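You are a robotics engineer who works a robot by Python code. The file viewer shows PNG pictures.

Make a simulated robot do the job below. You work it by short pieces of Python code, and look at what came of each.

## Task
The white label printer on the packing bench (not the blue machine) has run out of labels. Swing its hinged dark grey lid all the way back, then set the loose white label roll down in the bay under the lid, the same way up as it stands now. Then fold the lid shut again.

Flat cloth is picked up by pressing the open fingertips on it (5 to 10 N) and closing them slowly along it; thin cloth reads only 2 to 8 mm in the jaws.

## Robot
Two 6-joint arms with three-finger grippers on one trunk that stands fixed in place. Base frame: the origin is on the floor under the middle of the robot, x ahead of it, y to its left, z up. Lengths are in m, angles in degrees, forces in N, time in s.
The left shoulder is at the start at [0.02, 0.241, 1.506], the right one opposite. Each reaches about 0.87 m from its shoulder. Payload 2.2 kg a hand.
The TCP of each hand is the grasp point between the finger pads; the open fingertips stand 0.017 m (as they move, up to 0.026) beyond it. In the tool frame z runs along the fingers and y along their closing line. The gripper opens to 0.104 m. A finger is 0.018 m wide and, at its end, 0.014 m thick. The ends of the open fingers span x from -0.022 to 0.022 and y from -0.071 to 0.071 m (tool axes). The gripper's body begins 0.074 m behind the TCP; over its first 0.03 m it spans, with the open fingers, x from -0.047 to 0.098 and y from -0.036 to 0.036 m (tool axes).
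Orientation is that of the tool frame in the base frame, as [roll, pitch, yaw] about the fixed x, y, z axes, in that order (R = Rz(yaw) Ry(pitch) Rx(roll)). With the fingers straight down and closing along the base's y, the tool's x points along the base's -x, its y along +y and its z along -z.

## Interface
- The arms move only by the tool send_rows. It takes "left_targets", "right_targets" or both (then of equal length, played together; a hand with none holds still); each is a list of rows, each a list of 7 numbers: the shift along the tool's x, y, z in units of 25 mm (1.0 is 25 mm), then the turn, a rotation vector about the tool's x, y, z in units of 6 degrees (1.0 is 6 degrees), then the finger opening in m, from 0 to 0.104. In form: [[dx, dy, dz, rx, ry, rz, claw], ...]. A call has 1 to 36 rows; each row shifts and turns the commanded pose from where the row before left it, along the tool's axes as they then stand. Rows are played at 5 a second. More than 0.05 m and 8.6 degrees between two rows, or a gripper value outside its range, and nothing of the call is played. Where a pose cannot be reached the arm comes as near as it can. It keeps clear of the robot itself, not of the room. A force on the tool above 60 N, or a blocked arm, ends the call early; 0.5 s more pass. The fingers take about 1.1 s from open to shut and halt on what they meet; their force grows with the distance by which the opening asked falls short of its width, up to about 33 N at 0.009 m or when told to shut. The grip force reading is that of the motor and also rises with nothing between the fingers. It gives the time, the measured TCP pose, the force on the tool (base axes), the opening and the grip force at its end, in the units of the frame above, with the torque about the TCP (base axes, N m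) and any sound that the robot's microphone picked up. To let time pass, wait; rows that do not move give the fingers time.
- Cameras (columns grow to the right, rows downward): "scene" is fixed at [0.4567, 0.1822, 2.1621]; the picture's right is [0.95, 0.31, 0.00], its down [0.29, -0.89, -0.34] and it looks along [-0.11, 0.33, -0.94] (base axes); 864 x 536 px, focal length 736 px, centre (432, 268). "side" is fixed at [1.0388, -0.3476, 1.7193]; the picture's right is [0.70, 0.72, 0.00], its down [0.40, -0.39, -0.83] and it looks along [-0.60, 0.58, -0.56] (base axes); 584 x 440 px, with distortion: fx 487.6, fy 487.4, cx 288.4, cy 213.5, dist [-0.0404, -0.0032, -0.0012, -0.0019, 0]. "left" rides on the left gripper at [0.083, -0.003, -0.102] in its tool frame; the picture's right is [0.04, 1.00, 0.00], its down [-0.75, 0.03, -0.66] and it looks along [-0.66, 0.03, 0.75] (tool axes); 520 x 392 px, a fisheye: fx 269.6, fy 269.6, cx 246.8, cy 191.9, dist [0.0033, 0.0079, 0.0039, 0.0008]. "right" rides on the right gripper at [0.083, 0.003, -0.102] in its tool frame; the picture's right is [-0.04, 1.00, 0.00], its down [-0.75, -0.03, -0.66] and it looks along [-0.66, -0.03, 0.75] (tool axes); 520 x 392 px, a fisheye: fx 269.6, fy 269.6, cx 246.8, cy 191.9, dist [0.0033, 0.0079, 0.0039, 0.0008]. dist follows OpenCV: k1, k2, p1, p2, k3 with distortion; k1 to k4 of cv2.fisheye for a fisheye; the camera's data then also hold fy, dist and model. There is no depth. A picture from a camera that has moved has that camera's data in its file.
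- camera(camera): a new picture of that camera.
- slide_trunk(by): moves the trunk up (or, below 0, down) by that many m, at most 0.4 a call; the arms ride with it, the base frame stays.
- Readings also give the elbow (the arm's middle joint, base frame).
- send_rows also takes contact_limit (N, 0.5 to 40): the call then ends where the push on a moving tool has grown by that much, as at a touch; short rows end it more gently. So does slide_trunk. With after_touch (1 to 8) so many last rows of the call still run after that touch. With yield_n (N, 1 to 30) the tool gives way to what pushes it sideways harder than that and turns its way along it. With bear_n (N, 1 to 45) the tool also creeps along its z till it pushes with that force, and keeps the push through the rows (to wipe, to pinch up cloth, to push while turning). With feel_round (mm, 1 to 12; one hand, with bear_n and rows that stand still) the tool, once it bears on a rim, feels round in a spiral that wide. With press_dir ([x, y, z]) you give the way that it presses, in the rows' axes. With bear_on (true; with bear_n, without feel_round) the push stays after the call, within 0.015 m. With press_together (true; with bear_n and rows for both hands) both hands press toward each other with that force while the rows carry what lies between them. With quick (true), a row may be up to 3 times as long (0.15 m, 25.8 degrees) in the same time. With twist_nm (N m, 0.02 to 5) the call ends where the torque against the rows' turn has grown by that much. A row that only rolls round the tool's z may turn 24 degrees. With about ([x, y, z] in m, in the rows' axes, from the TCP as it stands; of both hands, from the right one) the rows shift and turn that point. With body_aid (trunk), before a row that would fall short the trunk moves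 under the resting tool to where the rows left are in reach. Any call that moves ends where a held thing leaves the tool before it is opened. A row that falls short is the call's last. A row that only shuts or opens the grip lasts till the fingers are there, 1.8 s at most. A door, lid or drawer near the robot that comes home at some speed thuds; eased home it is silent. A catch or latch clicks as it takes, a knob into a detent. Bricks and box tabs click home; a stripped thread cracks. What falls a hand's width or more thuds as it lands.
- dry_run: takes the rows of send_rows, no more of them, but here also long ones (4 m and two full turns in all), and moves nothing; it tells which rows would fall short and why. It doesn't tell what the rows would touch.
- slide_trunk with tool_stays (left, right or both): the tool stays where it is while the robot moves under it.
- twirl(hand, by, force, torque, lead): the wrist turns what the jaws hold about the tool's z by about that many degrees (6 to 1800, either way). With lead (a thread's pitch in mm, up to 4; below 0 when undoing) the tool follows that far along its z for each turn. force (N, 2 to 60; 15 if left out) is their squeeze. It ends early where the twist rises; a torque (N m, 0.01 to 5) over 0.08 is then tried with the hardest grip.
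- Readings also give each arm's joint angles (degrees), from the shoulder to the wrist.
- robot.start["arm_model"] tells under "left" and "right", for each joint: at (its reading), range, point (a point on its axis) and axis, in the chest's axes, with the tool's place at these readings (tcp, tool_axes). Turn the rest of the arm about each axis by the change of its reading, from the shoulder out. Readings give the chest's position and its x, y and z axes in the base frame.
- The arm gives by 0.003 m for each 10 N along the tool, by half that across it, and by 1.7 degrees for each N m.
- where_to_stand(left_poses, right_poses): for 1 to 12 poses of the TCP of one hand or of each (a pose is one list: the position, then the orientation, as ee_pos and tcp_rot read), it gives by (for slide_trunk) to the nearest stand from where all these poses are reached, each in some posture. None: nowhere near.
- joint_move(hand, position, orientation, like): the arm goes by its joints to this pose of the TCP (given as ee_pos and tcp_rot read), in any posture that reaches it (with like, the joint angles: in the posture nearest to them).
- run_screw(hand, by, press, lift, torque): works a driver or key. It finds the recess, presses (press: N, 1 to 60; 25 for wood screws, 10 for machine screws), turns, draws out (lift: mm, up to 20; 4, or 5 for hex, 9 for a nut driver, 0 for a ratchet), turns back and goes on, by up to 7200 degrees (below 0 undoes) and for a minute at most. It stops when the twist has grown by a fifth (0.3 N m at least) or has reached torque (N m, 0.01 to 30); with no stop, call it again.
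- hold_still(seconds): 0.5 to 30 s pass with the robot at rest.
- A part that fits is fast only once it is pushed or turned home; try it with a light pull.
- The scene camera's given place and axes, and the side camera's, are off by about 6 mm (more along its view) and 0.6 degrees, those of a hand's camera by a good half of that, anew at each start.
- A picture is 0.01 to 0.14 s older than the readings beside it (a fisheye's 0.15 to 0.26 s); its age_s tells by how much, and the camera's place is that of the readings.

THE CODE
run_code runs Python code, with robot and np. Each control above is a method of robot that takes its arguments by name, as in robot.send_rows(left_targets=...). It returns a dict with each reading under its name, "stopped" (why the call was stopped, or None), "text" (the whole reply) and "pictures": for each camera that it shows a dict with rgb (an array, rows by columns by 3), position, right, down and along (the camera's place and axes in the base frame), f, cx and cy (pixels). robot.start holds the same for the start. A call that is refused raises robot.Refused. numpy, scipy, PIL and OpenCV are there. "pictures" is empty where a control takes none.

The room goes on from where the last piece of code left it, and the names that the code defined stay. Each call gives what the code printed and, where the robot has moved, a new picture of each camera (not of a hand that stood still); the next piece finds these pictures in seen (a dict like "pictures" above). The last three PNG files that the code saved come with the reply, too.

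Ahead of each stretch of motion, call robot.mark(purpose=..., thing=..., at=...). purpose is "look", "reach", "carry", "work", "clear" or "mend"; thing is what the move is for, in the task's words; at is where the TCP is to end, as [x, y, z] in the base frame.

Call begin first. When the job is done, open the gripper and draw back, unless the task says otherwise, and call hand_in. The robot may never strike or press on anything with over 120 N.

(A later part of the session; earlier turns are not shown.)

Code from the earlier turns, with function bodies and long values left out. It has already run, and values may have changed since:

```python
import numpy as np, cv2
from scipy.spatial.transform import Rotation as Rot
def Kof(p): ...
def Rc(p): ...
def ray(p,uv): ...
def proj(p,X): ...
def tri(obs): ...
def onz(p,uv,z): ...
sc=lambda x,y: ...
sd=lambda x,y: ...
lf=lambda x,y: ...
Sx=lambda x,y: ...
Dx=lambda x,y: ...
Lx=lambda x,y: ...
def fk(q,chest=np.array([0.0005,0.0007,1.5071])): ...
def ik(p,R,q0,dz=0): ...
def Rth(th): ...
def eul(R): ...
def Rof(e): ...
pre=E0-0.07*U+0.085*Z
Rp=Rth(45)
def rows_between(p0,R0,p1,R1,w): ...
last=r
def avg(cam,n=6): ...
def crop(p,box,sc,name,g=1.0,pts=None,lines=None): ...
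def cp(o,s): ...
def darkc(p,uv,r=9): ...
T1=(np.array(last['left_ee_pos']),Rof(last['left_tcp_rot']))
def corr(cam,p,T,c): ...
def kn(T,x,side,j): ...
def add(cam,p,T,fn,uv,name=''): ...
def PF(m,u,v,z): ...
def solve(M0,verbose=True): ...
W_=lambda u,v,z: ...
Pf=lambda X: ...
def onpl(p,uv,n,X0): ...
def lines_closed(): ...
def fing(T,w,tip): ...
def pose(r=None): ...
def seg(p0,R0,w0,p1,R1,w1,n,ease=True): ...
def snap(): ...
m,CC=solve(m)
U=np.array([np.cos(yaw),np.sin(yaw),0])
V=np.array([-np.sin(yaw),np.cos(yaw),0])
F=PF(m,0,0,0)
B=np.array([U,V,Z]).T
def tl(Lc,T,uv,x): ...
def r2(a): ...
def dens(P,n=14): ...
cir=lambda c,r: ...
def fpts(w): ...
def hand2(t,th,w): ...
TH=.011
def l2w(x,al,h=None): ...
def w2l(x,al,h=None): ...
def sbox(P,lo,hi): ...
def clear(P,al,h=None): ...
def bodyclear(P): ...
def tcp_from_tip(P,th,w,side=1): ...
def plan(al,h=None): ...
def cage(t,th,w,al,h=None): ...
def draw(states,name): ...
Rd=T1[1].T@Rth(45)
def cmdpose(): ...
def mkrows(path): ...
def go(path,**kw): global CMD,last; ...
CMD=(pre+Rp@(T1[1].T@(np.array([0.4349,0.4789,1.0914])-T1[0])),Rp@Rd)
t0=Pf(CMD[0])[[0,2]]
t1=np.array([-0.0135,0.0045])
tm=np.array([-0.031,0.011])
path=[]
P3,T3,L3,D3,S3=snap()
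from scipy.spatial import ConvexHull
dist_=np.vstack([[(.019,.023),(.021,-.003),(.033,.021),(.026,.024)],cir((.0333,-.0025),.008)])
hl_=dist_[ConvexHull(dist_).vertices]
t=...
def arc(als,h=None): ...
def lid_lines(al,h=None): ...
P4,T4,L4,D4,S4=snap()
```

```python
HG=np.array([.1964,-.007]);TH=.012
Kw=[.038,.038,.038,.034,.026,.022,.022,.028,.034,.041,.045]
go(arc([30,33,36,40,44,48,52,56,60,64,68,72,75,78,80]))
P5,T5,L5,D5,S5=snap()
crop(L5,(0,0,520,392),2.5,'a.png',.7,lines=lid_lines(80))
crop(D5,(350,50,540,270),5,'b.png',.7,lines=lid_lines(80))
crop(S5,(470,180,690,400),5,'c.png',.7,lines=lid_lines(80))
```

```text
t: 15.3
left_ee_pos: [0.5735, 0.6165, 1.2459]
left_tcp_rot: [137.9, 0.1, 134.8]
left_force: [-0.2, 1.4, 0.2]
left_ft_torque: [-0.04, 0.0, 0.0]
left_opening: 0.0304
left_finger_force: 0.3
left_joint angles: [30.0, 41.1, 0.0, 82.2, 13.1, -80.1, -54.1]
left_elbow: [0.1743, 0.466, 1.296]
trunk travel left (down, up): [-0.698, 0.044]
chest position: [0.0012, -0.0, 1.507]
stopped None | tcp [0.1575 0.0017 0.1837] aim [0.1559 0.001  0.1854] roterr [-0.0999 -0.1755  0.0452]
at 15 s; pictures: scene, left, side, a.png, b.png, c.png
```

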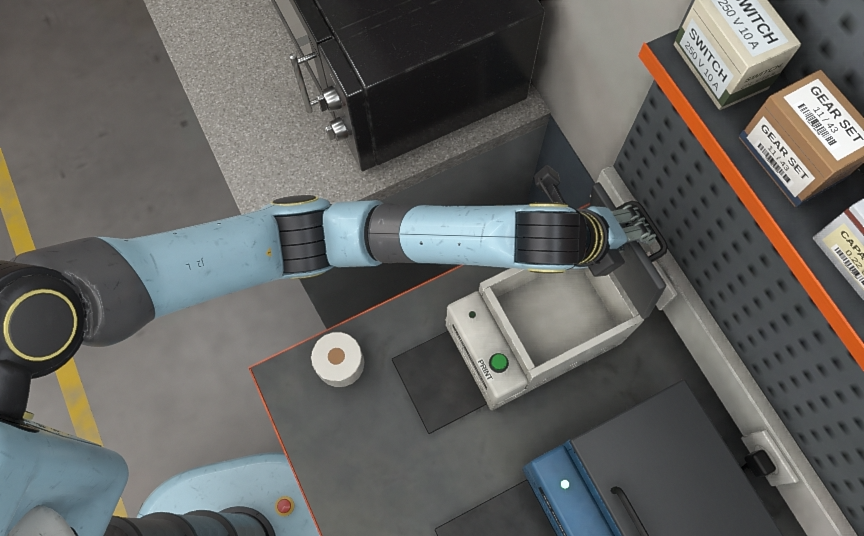

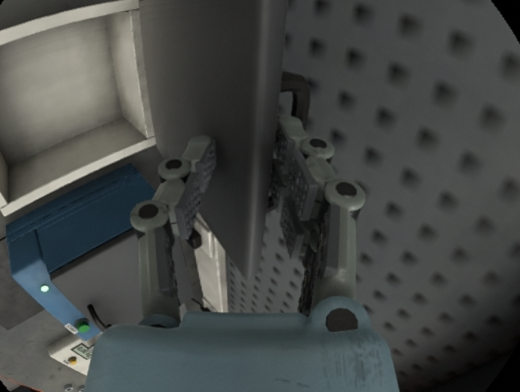

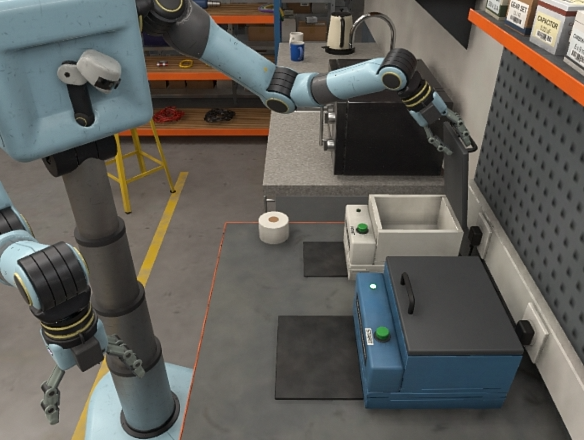

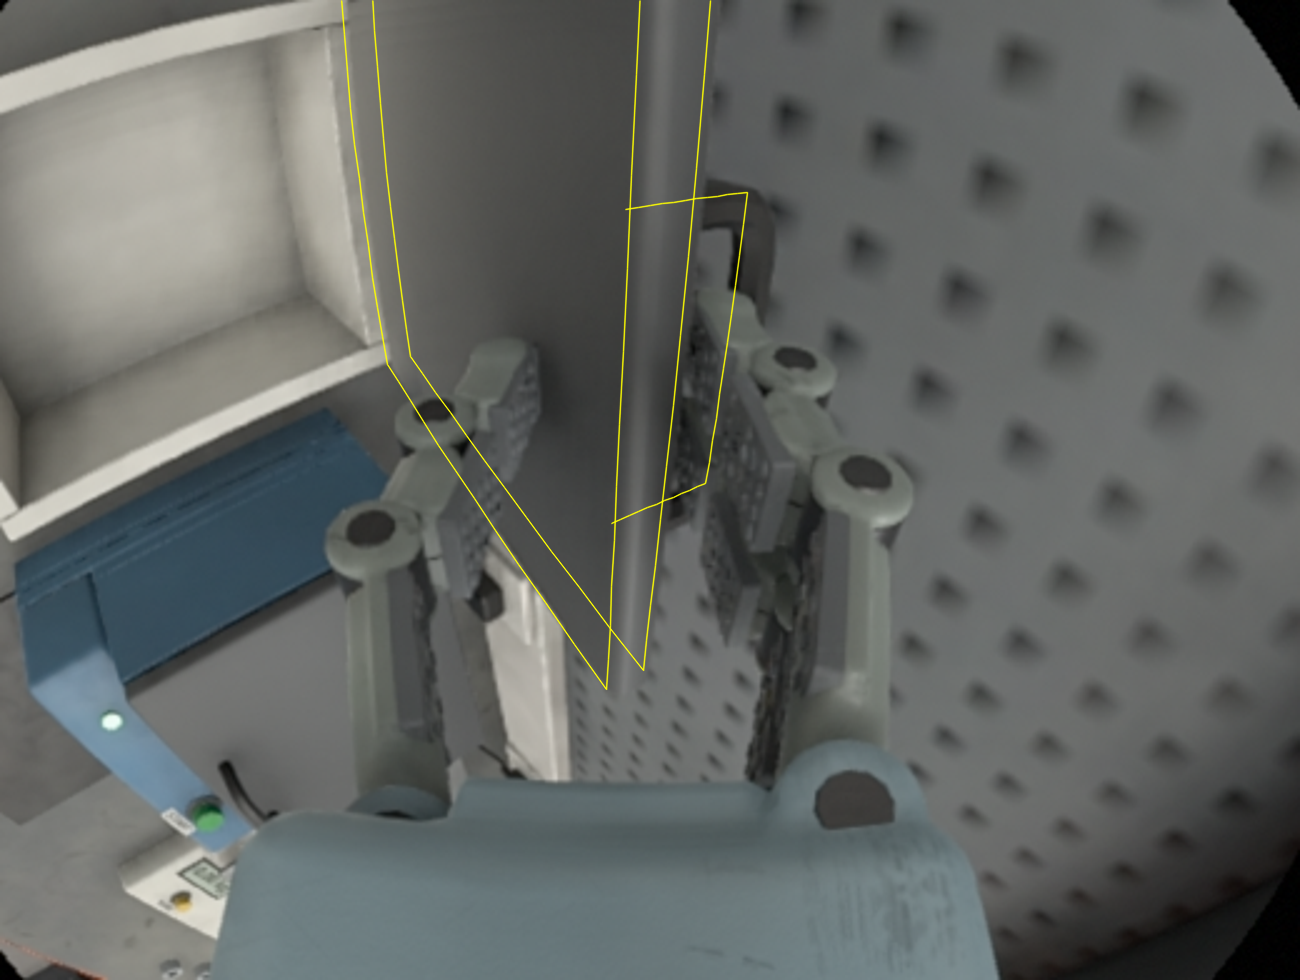

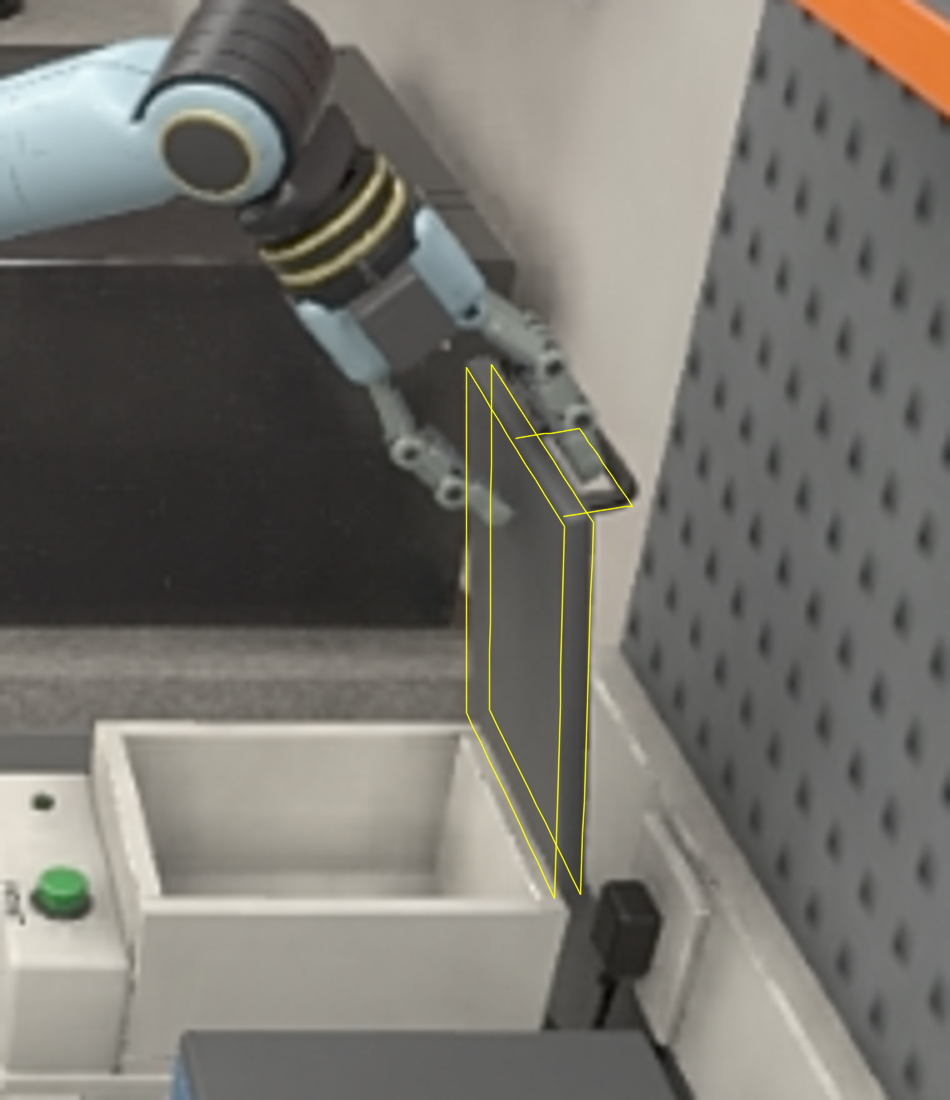

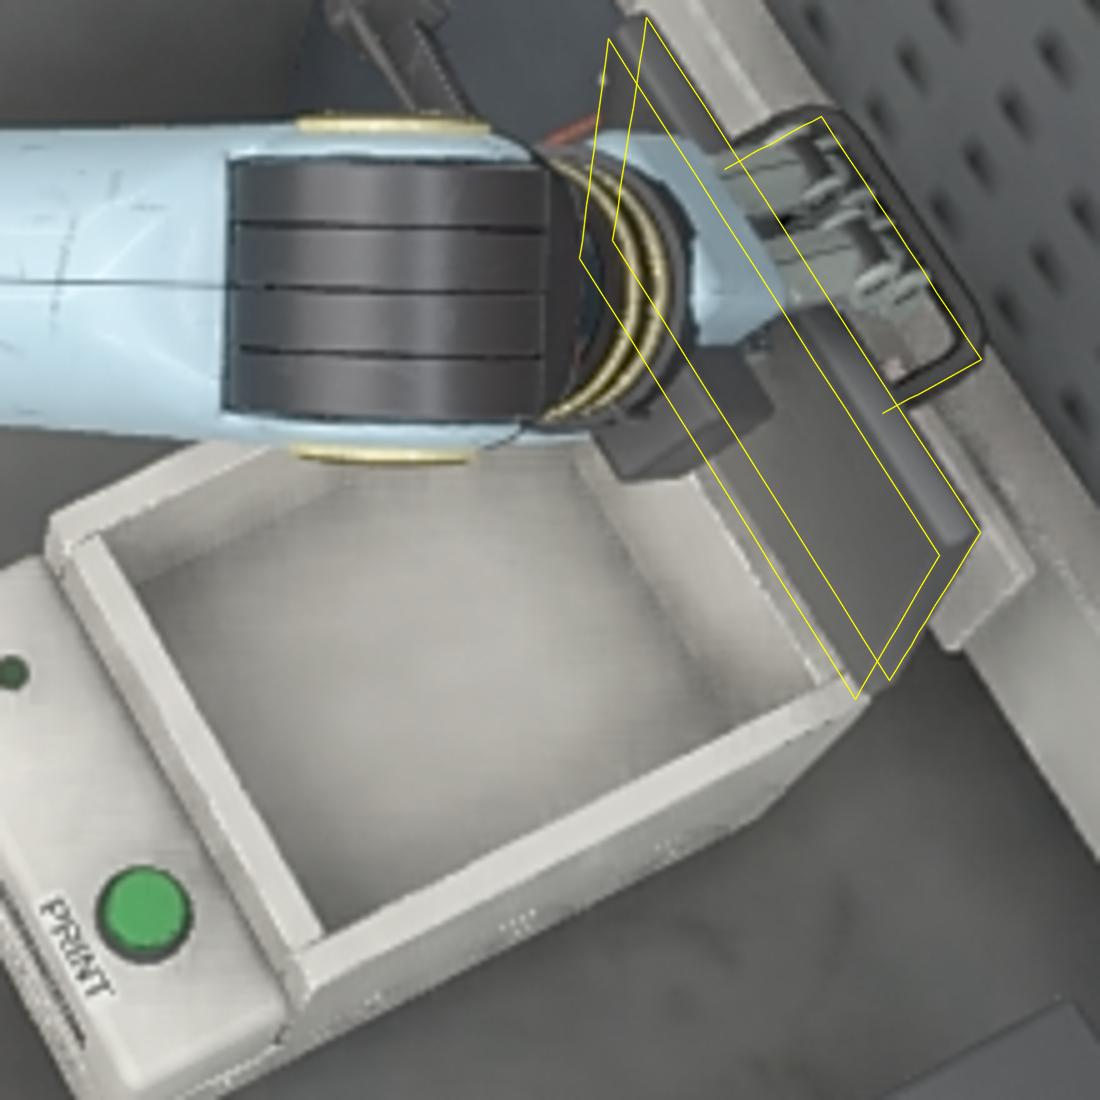

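```python
HG=np.array([.197,-.009])
Ka=[.0155,.0185,.022,.0245,.025,.023,.017,.011,.008,.004,.001]
Kn=[.004,.004,.0045,.0055,.007,.008,.008,.011,.013,.012,.009]
Kw=[.038,.038,.038,.034,.026,.022,.022,.028,.036,.044,.050]
for al in [80,85,90,95,100,105,110,115]:
    t,th,w=plan(al);print(al,t,th,w,cage(t,th,w,al),cage(t+[0,-.002],th,w,al))
cs=cp((470,180),5);cl=cp((0,0),2.5);cd=cp((350,50),5)
zr=F[2]-0.013
for nm,uv in [('inFL',(98,533)),('inFR',(326,937)),('inBR',(820,680)),('outFR',(312,982)),('outBR',(870,698))]: print(nm,Pf(onz(S5,cs(*uv),zr)))
for nm,uv in [('inBL',(325,27)),('inBR',(366,343)),('inFR',(18,512))]: print(nm,Pf(onz(L5,cl(*uv),zr)))
print('floor',Pf(onpl(L5,cl(305,293),V,W_(0,-.071,0))),Pf(onpl(L5,cl(22,415),V,W_(0,-.071,0))),Pf(onpl(L4,cl(516,285),V,W_(0,-.071,0))),Pf(onpl(D5,cd(440,874),V,W_(0,.071,0))),Pf(onpl(S5,cs(650,590),U,W_(.185,0,0))))
```

```text
80 [0.1582 0.1855] 48.0 0.030666666666666665 [(79.25, 82.0), (90.0, 'inf')] [(79.25, 81.75), (90.25, 'inf')]
85 [0.1742 0.1865] 49.0 0.03333333333333333 [(84.25, 87.0), (94.75, 'inf')] [(84.25, 86.75), (95.0, 'inf')]
90 [0.1904 0.186 ] 50.0 0.036 [(89.25, 92.25), (99.5, 'inf')] [(89.25, 91.75), (99.75, 'inf')]
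95 [0.2056 0.1839] 50.0 0.03866666666666666 [(94.25, 97.0), (104.0, 'inf')] [(94.25, 96.75), (104.25, 'inf')]
100 [0.2207 0.1804] 50.0 0.04133333333333333 [(99.25, 102.0), (108.25, 'inf')] [(99.5, 101.5), (109.0, 'inf')]
105 [0.2356 0.1755] 50.0 0.044 [(104.75, 107.25), (112.75, 'inf')] [(104.75, 106.75), (113.5, 'inf')]
110 [0.249  0.1687] 48.5 0.047 [(110.25, 112.0), (117.0, 'inf')] [(110.5, 111.0), (111.5, 111.5), (117.5, 'inf')]
115 [0.2623 0.1607] 47.0 0.05 [(116.0, 117.5), (121.25, 'inf')] [(121.75, 'inf')]
inFL [ 0.0094  0.0725 -0.013 ]
inFR [ 0.0097 -0.073  -0.013 ]
inBR [ 0.187 -0.072 -0.013]
outFR [-0.0009 -0.0831 -0.013 ]
outBR [ 0.1977 -0.0839 -0.013 ]
inBL [ 0.1859  0.0719 -0.013 ]
inBR [ 0.1847 -0.0707 -0.013 ]
inFR [ 0.0093 -0.0728 -0.013 ]
floor [ 0.1827 -0.071  -0.0937] [ 0.0136 -0.071  -0.0972] [ 0.1732 -0.071  -0.0922] [ 0.1911  0.071  -0.1026] [ 0.185  -0.008  -0.0988]
at 15 s; pictures: none, as the robot has not moved
```

```python
go(arc([83,86,89,92,94,96,98,100,102,104,106,108,110,112]),contact_limit=3)
P6,T6,L6,D6,S6=snap()
t6=Pf(T6[0])[[0,2]];A=np.arange(80,115,.25);al6=A[np.argmin([np.linalg.norm(plan(a)[0]-t6) for a in A])];print(al6)
crop(L6,(0,0,520,392),2.5,'a.png',.7,lines=lid_lines(al6))
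crop(D6,(370,50,560,270),5,'b.png',.7,lines=lid_lines(al6))
crop(S6,(520,140,740,360),5,'c.png',.7,lines=lid_lines(al6))
```

```text
t: 18.2
left_ee_pos: [0.6092, 0.6507, 1.246]
left_tcp_rot: [140.2, 0.1, 135.0]
left_force: [-0.3, 1.3, 0.8]
left_ft_torque: [-0.01, -0.02, 0.05]
left_opening: 0.0401
left_finger_force: 0.1
left_joint angles: [41.9, 38.1, 0.0, 64.1, 11.0, -74.6, -62.5]
left_elbow: [0.2233, 0.452, 1.3246]
trunk travel left (down, up): [-0.698, 0.044]
chest position: [0.0012, -0.0, 1.507]
stopped in row 7 (left hand): the force on the tool changed by as much as was asked; the commanded pose now lies on the row's line, as far along as the tool got
stopped stopped in row 7 (left hand): the force on the tool changed by as much as was asked; the commanded pose now lies on the row's line, as far along as the tool got | tcp [0.2069 0.0006 0.1838] aim [0.2544 0.001  0.1657] roterr [ 2.3    -0.0435 -0.1025]
95.5
at 18 s; pictures: scene, left, side, a.png, b.png, c.png
```

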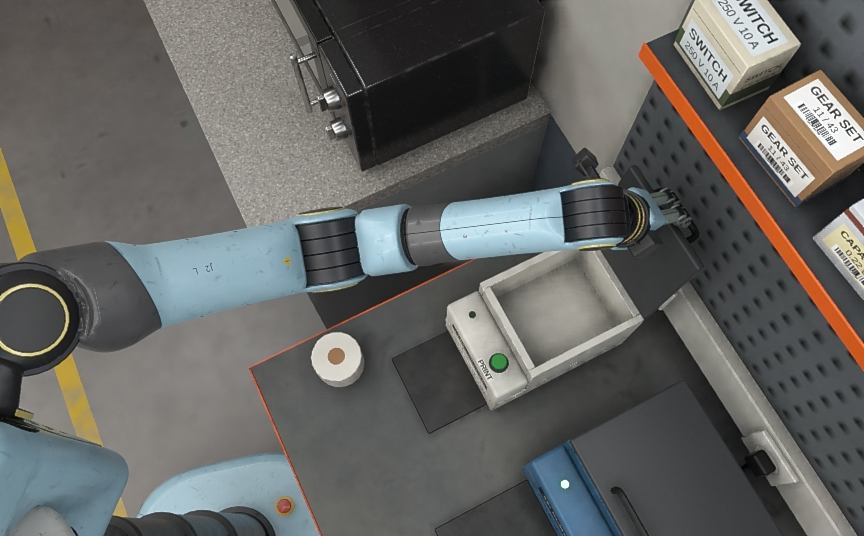

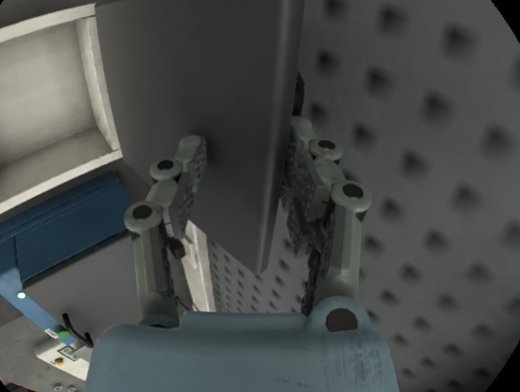

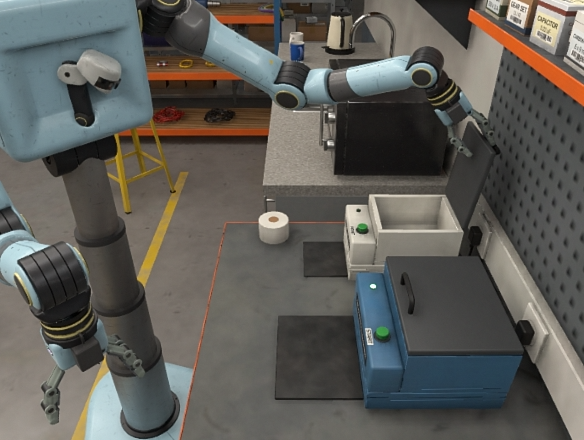

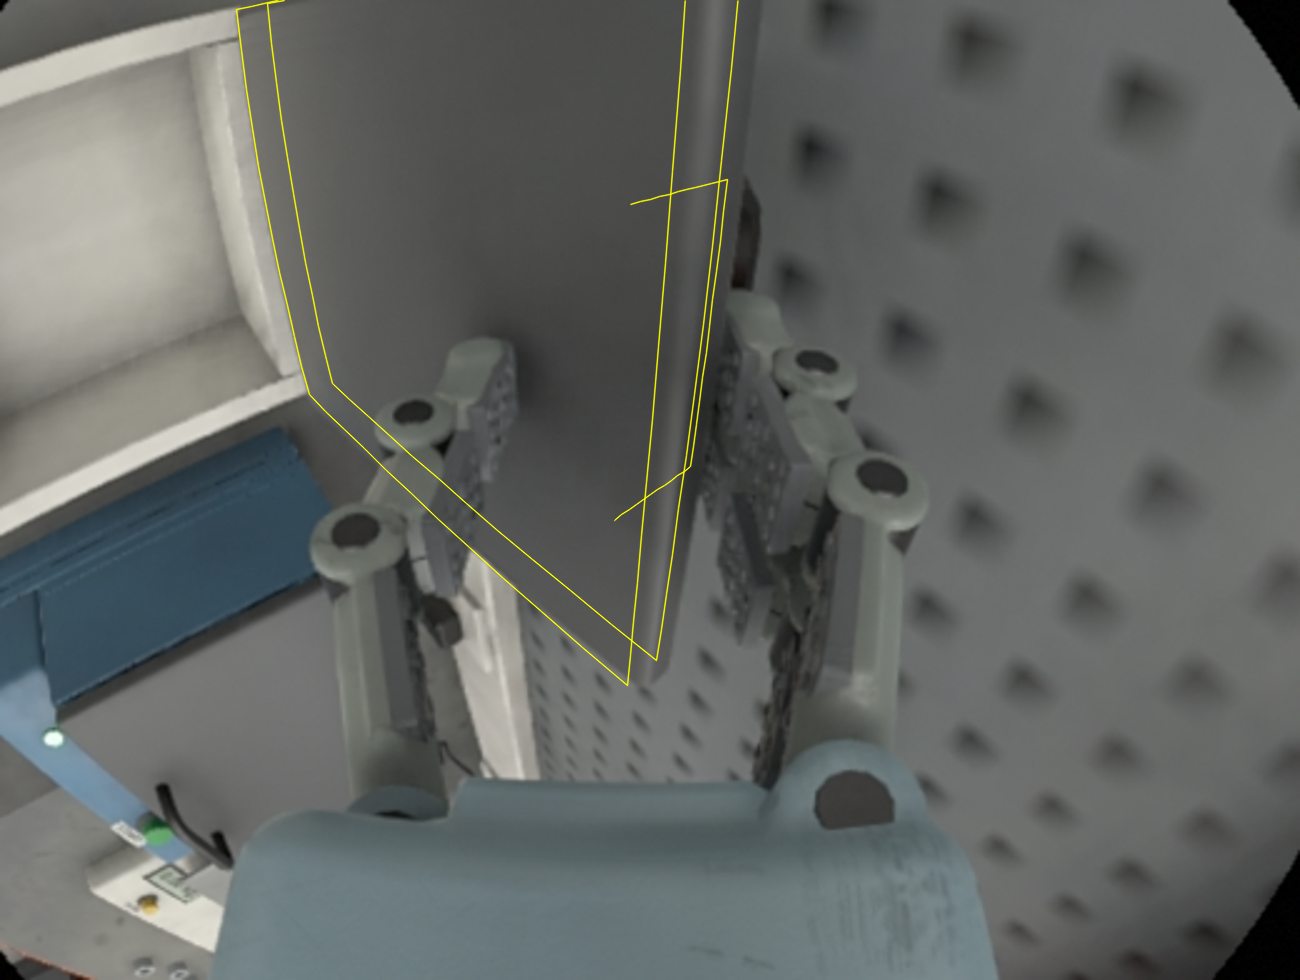

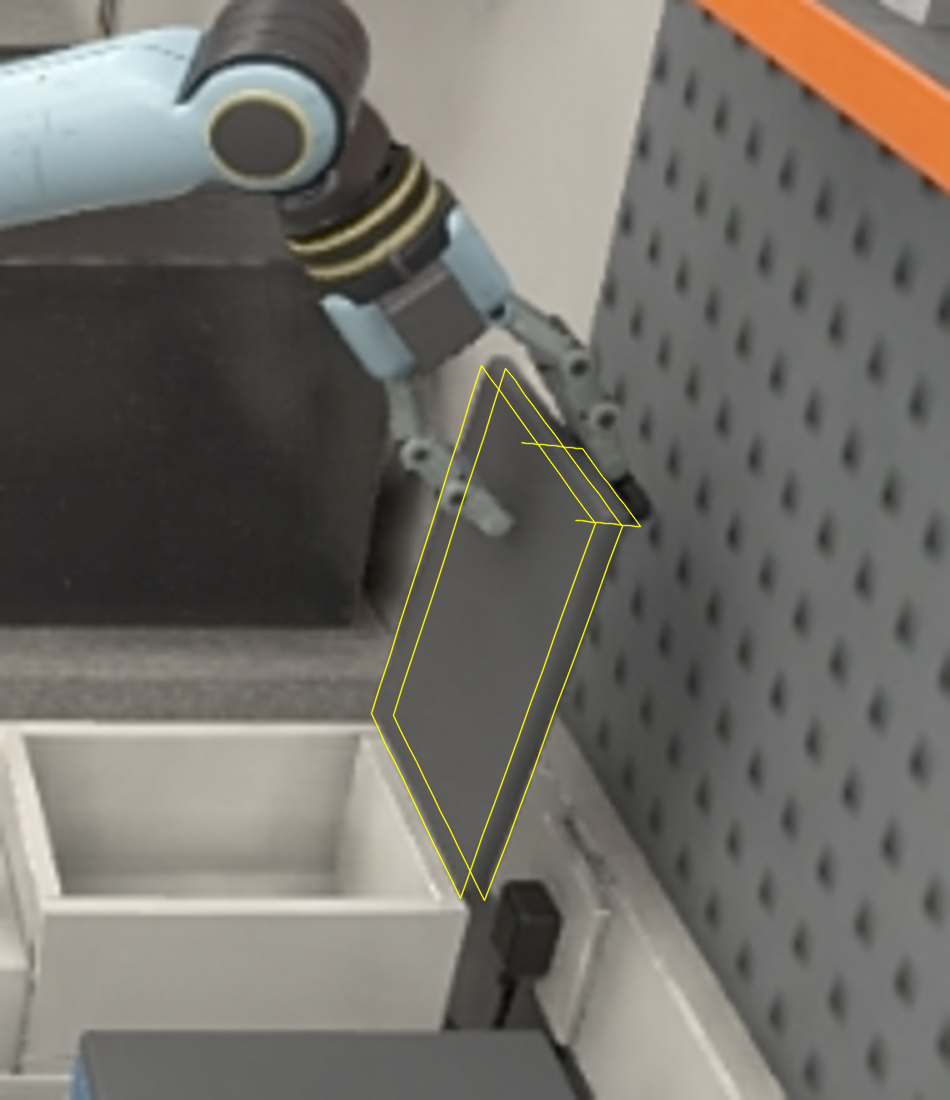

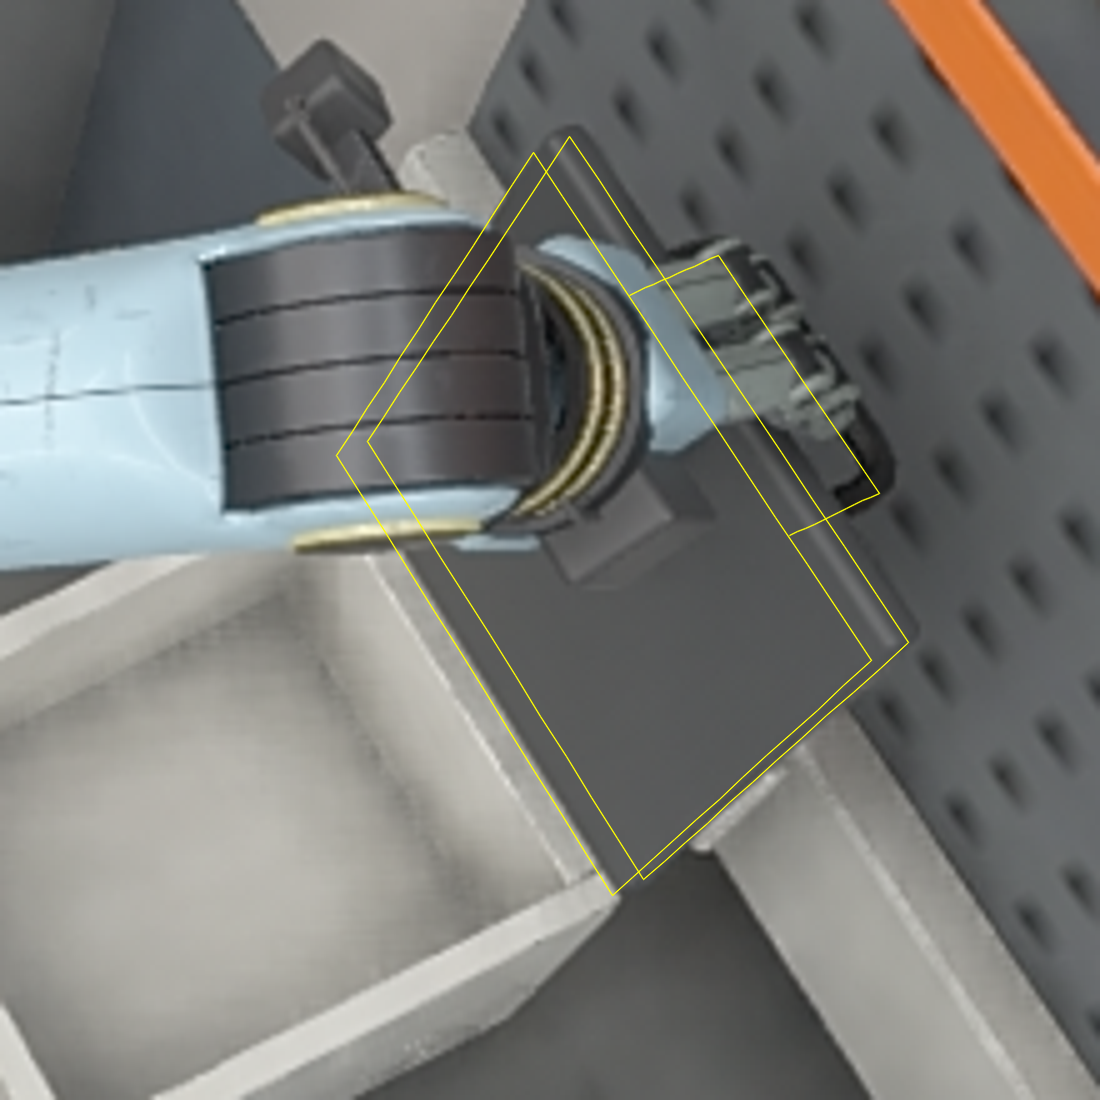

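```python
go(arc([98,100,102,104,106,108,110,112]),contact_limit=5)
P6,T6,L6,D6,S6=snap()
t6=Pf(T6[0])[[0,2]];A=np.arange(80,115,.25);al6=A[np.argmin([np.linalg.norm(plan(a)[0]-t6) for a in A])];print(al6)
crop(L6,(0,0,520,392),2.5,'a.png',.7,lines=lid_lines(al6))
crop(D6,(370,50,560,270),5,'b.png',.7,lines=lid_lines(al6))
crop(S6,(520,140,740,360),5,'c.png',.7,lines=lid_lines(al6))
```

```text
t: 19.6
left_ee_pos: [0.6165, 0.6581, 1.2447]
left_tcp_rot: [140.2, -0.3, 134.9]
left_force: [-1.4, -0.1, 1.4]
left_ft_torque: [-0.06, 0.14, 0.07]
left_opening: 0.0409
left_finger_force: 2.4
left_joint angles: [44.5, 37.3, 0.0, 59.7, 9.7, -72.7, -64.1]
left_elbow: [0.2294, 0.4467, 1.3287]
trunk travel left (down, up): [-0.698, 0.044]
chest position: [0.0007, -0.0005, 1.507]
stopped in row 3 (left hand): the force on the tool changed by as much as was asked; the commanded pose now lies on the row's line, as far along as the tool got
stopped stopped in row 3 (left hand): the force on the tool changed by as much as was asked; the commanded pose now lies on the row's line, as far along as the tool got | tcp [0.2173 0.0007 0.1825] aim [0.2544 0.001  0.1657] roterr [2.2999 0.1931 0.2352]
98.75
at 20 s; pictures: scene, left, side, a.png, b.png, c.png
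```

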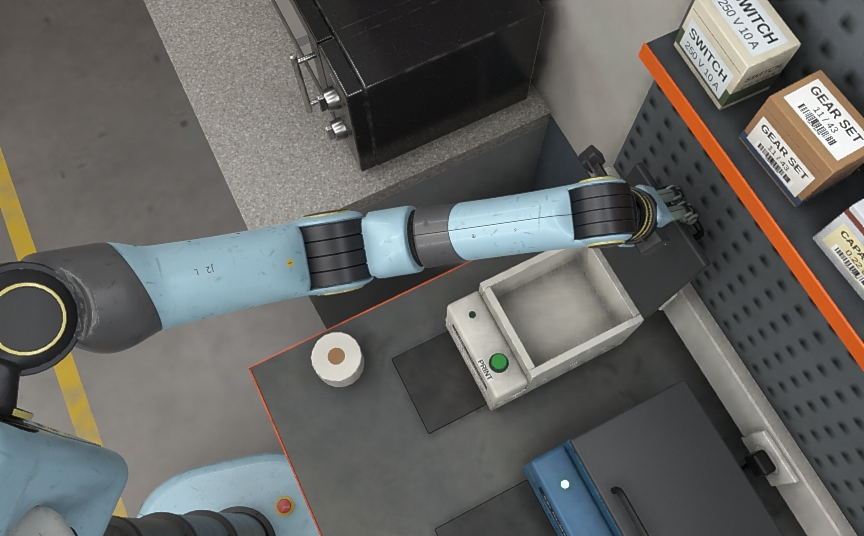

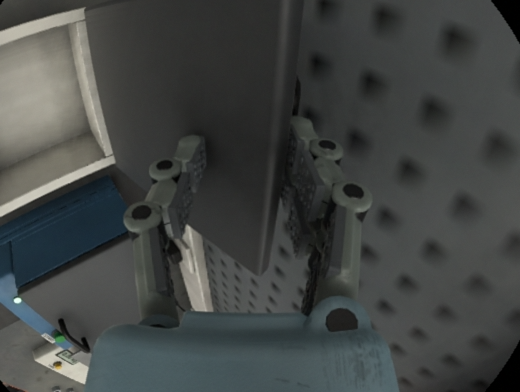

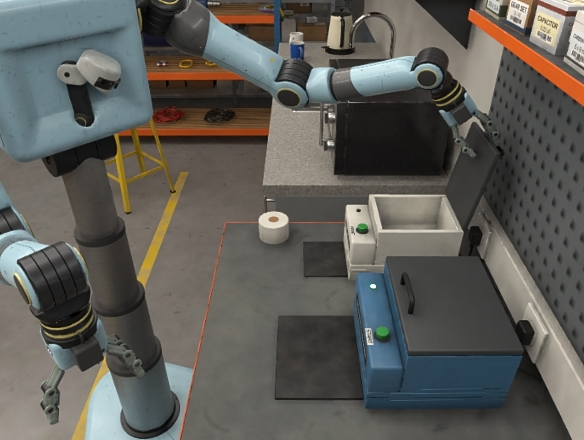

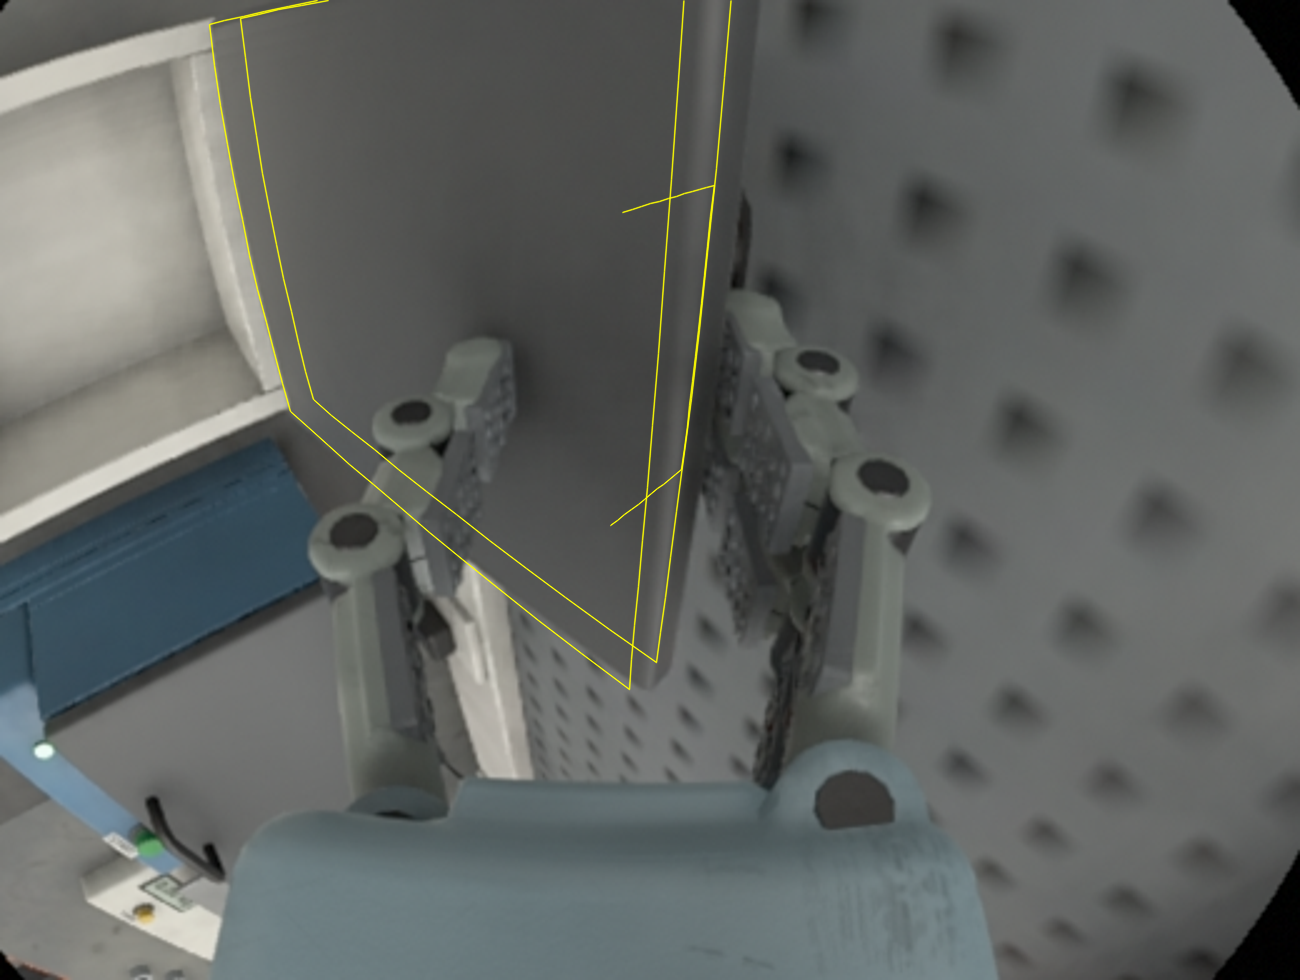

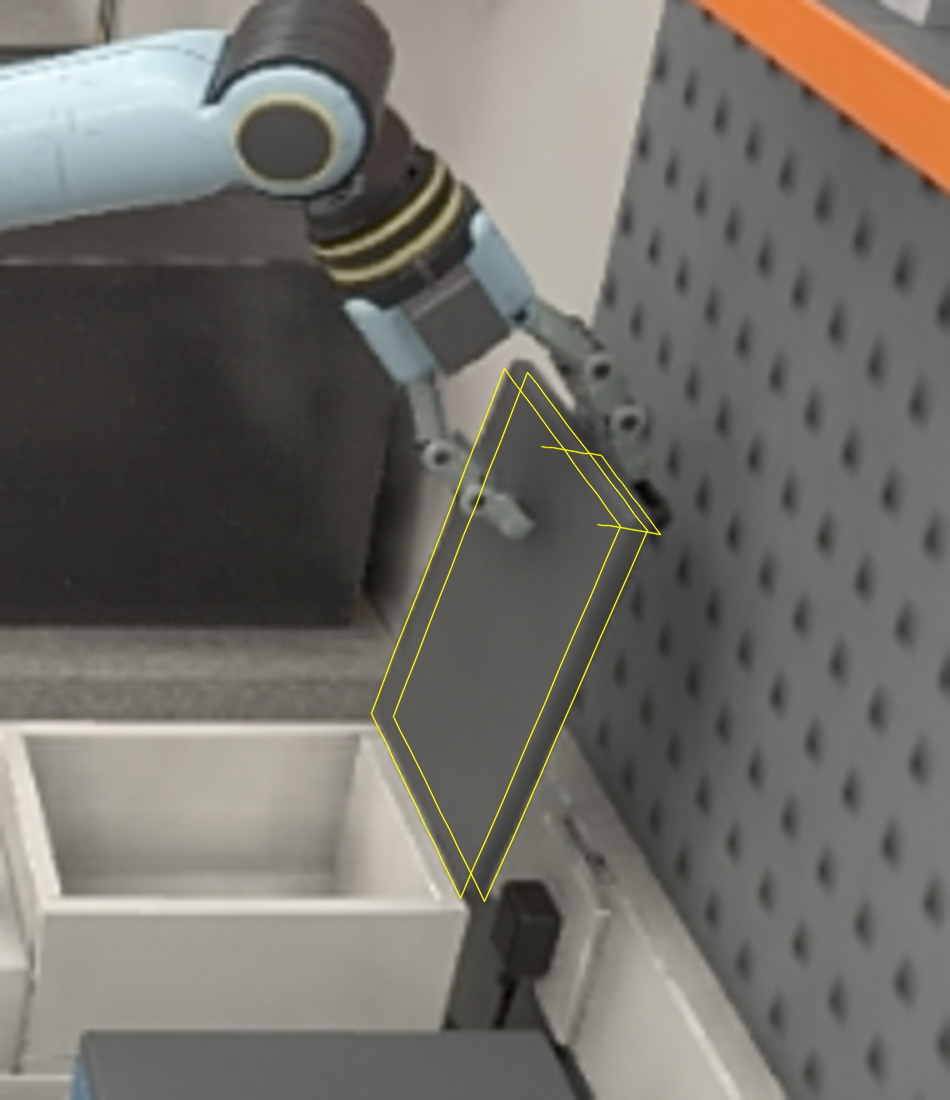

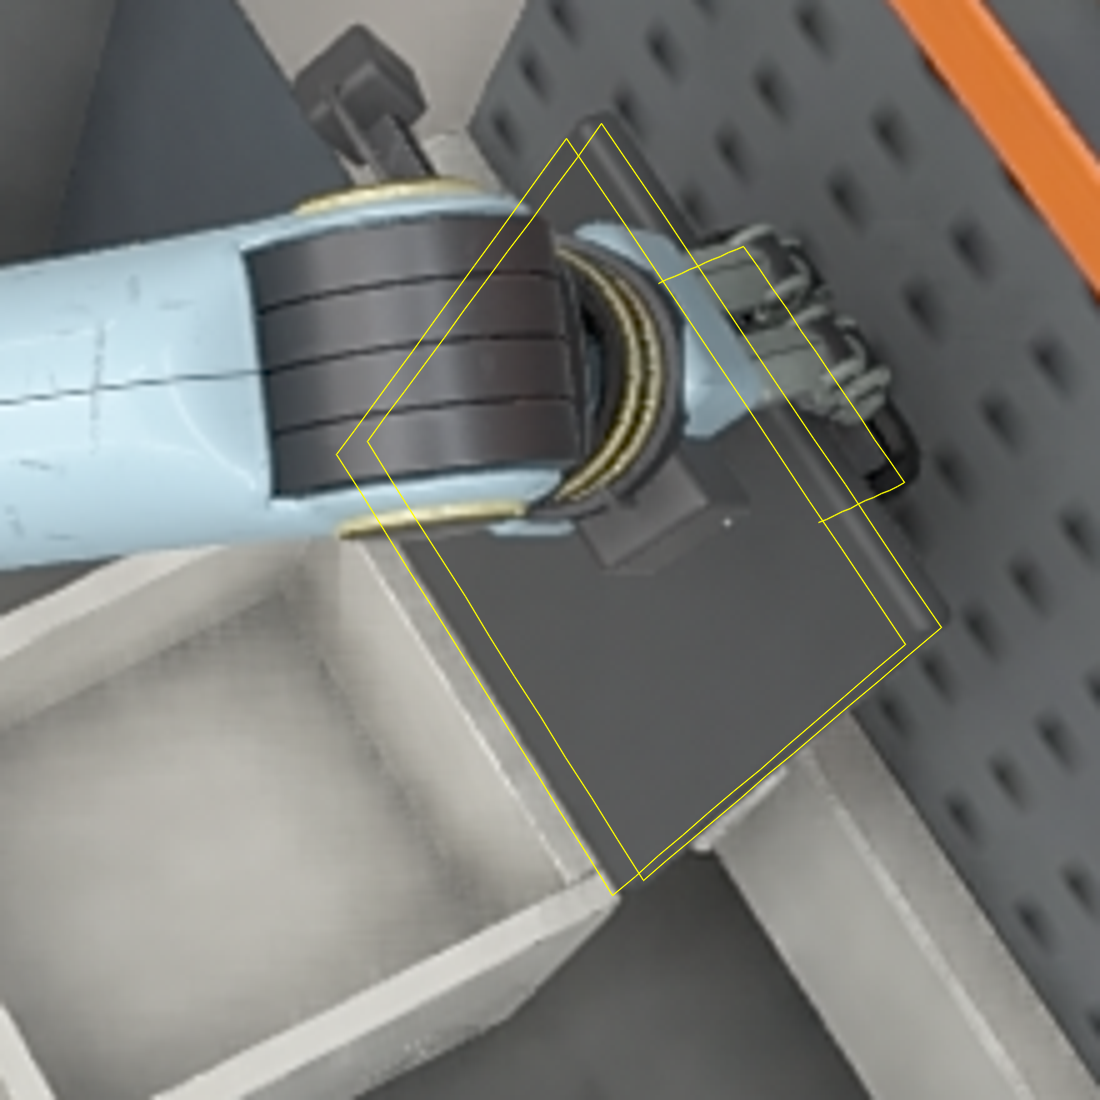

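```python
r=robot.hold_still(seconds=1.0);print(r['text']);print(B.T@np.array(r['left_force']),B.T@np.array(r['left_ft_torque']))
for h,a in [((.197,-.006),100.5),((.198,-.006),100)]: print(cage(t6,50.2,.0409,100,np.array(h)))
h=np.array([.198,-.006])
crop(L6,(0,0,520,392),2.5,'a.png',.6,lines=lid_lines(100,h))
crop(D6,(430,100,520,240),8,'b.png',.6,lines=lid_lines(100,h))
crop(L5,(0,0,520,392),2.5,'c.png',.6,lines=lid_lines(80,h))
```

```text
t: 20.6
left_ee_pos: [0.6164, 0.6581, 1.2447]
left_tcp_rot: [140.0, -0.3, 135.1]
left_force: [-0.9, 0.5, 1.0]
left_mean force: [-0.81, 0.43, 2.1]
left_ft_torque: [-0.1, 0.16, 0.0]
left_opening: 0.0409
left_finger_force: 2.2
left_joint angles: [44.2, 37.4, 0.0, 60.1, 9.8, -72.6, -63.8]
left_elbow: [0.2336, 0.4507, 1.3312]
right_ee_pos: [0.5149, -0.2422, 1.1175]
right_tcp_rot: [-180.0, 0.0, 179.9]
right_force: [0.9, -0.1, 1.0]
right_mean force: [-0.14, 0.05, 0.27]
right_ft_torque: [-0.02, 0.01, -0.01]
right_opening: 0.1039
right_finger_force: 0.1
right_joint angles: [29.5, 0.0, 0.0, 85.8, 0.0, -115.2, 0.0]
right_elbow: [0.2142, -0.2438, 1.2223]
trunk travel left (down, up): [-0.698, 0.044]
chest position: [0.0009, -0.0001, 1.507]
chest axes: [[1.0, 0.0, -0.0007], [0.0, 1.0, -0.0001], [0.0007, 0.0001, 1.0]]
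[-0.2837  0.9897  1.    ] [0.0423 0.1839 0.    ]
[(99.25, 101.25), (108.75, 'inf')]
[(99.0, 100.75), (108.5, 'inf')]
at 21 s; pictures: scene, side, a.png, b.png, c.png
```

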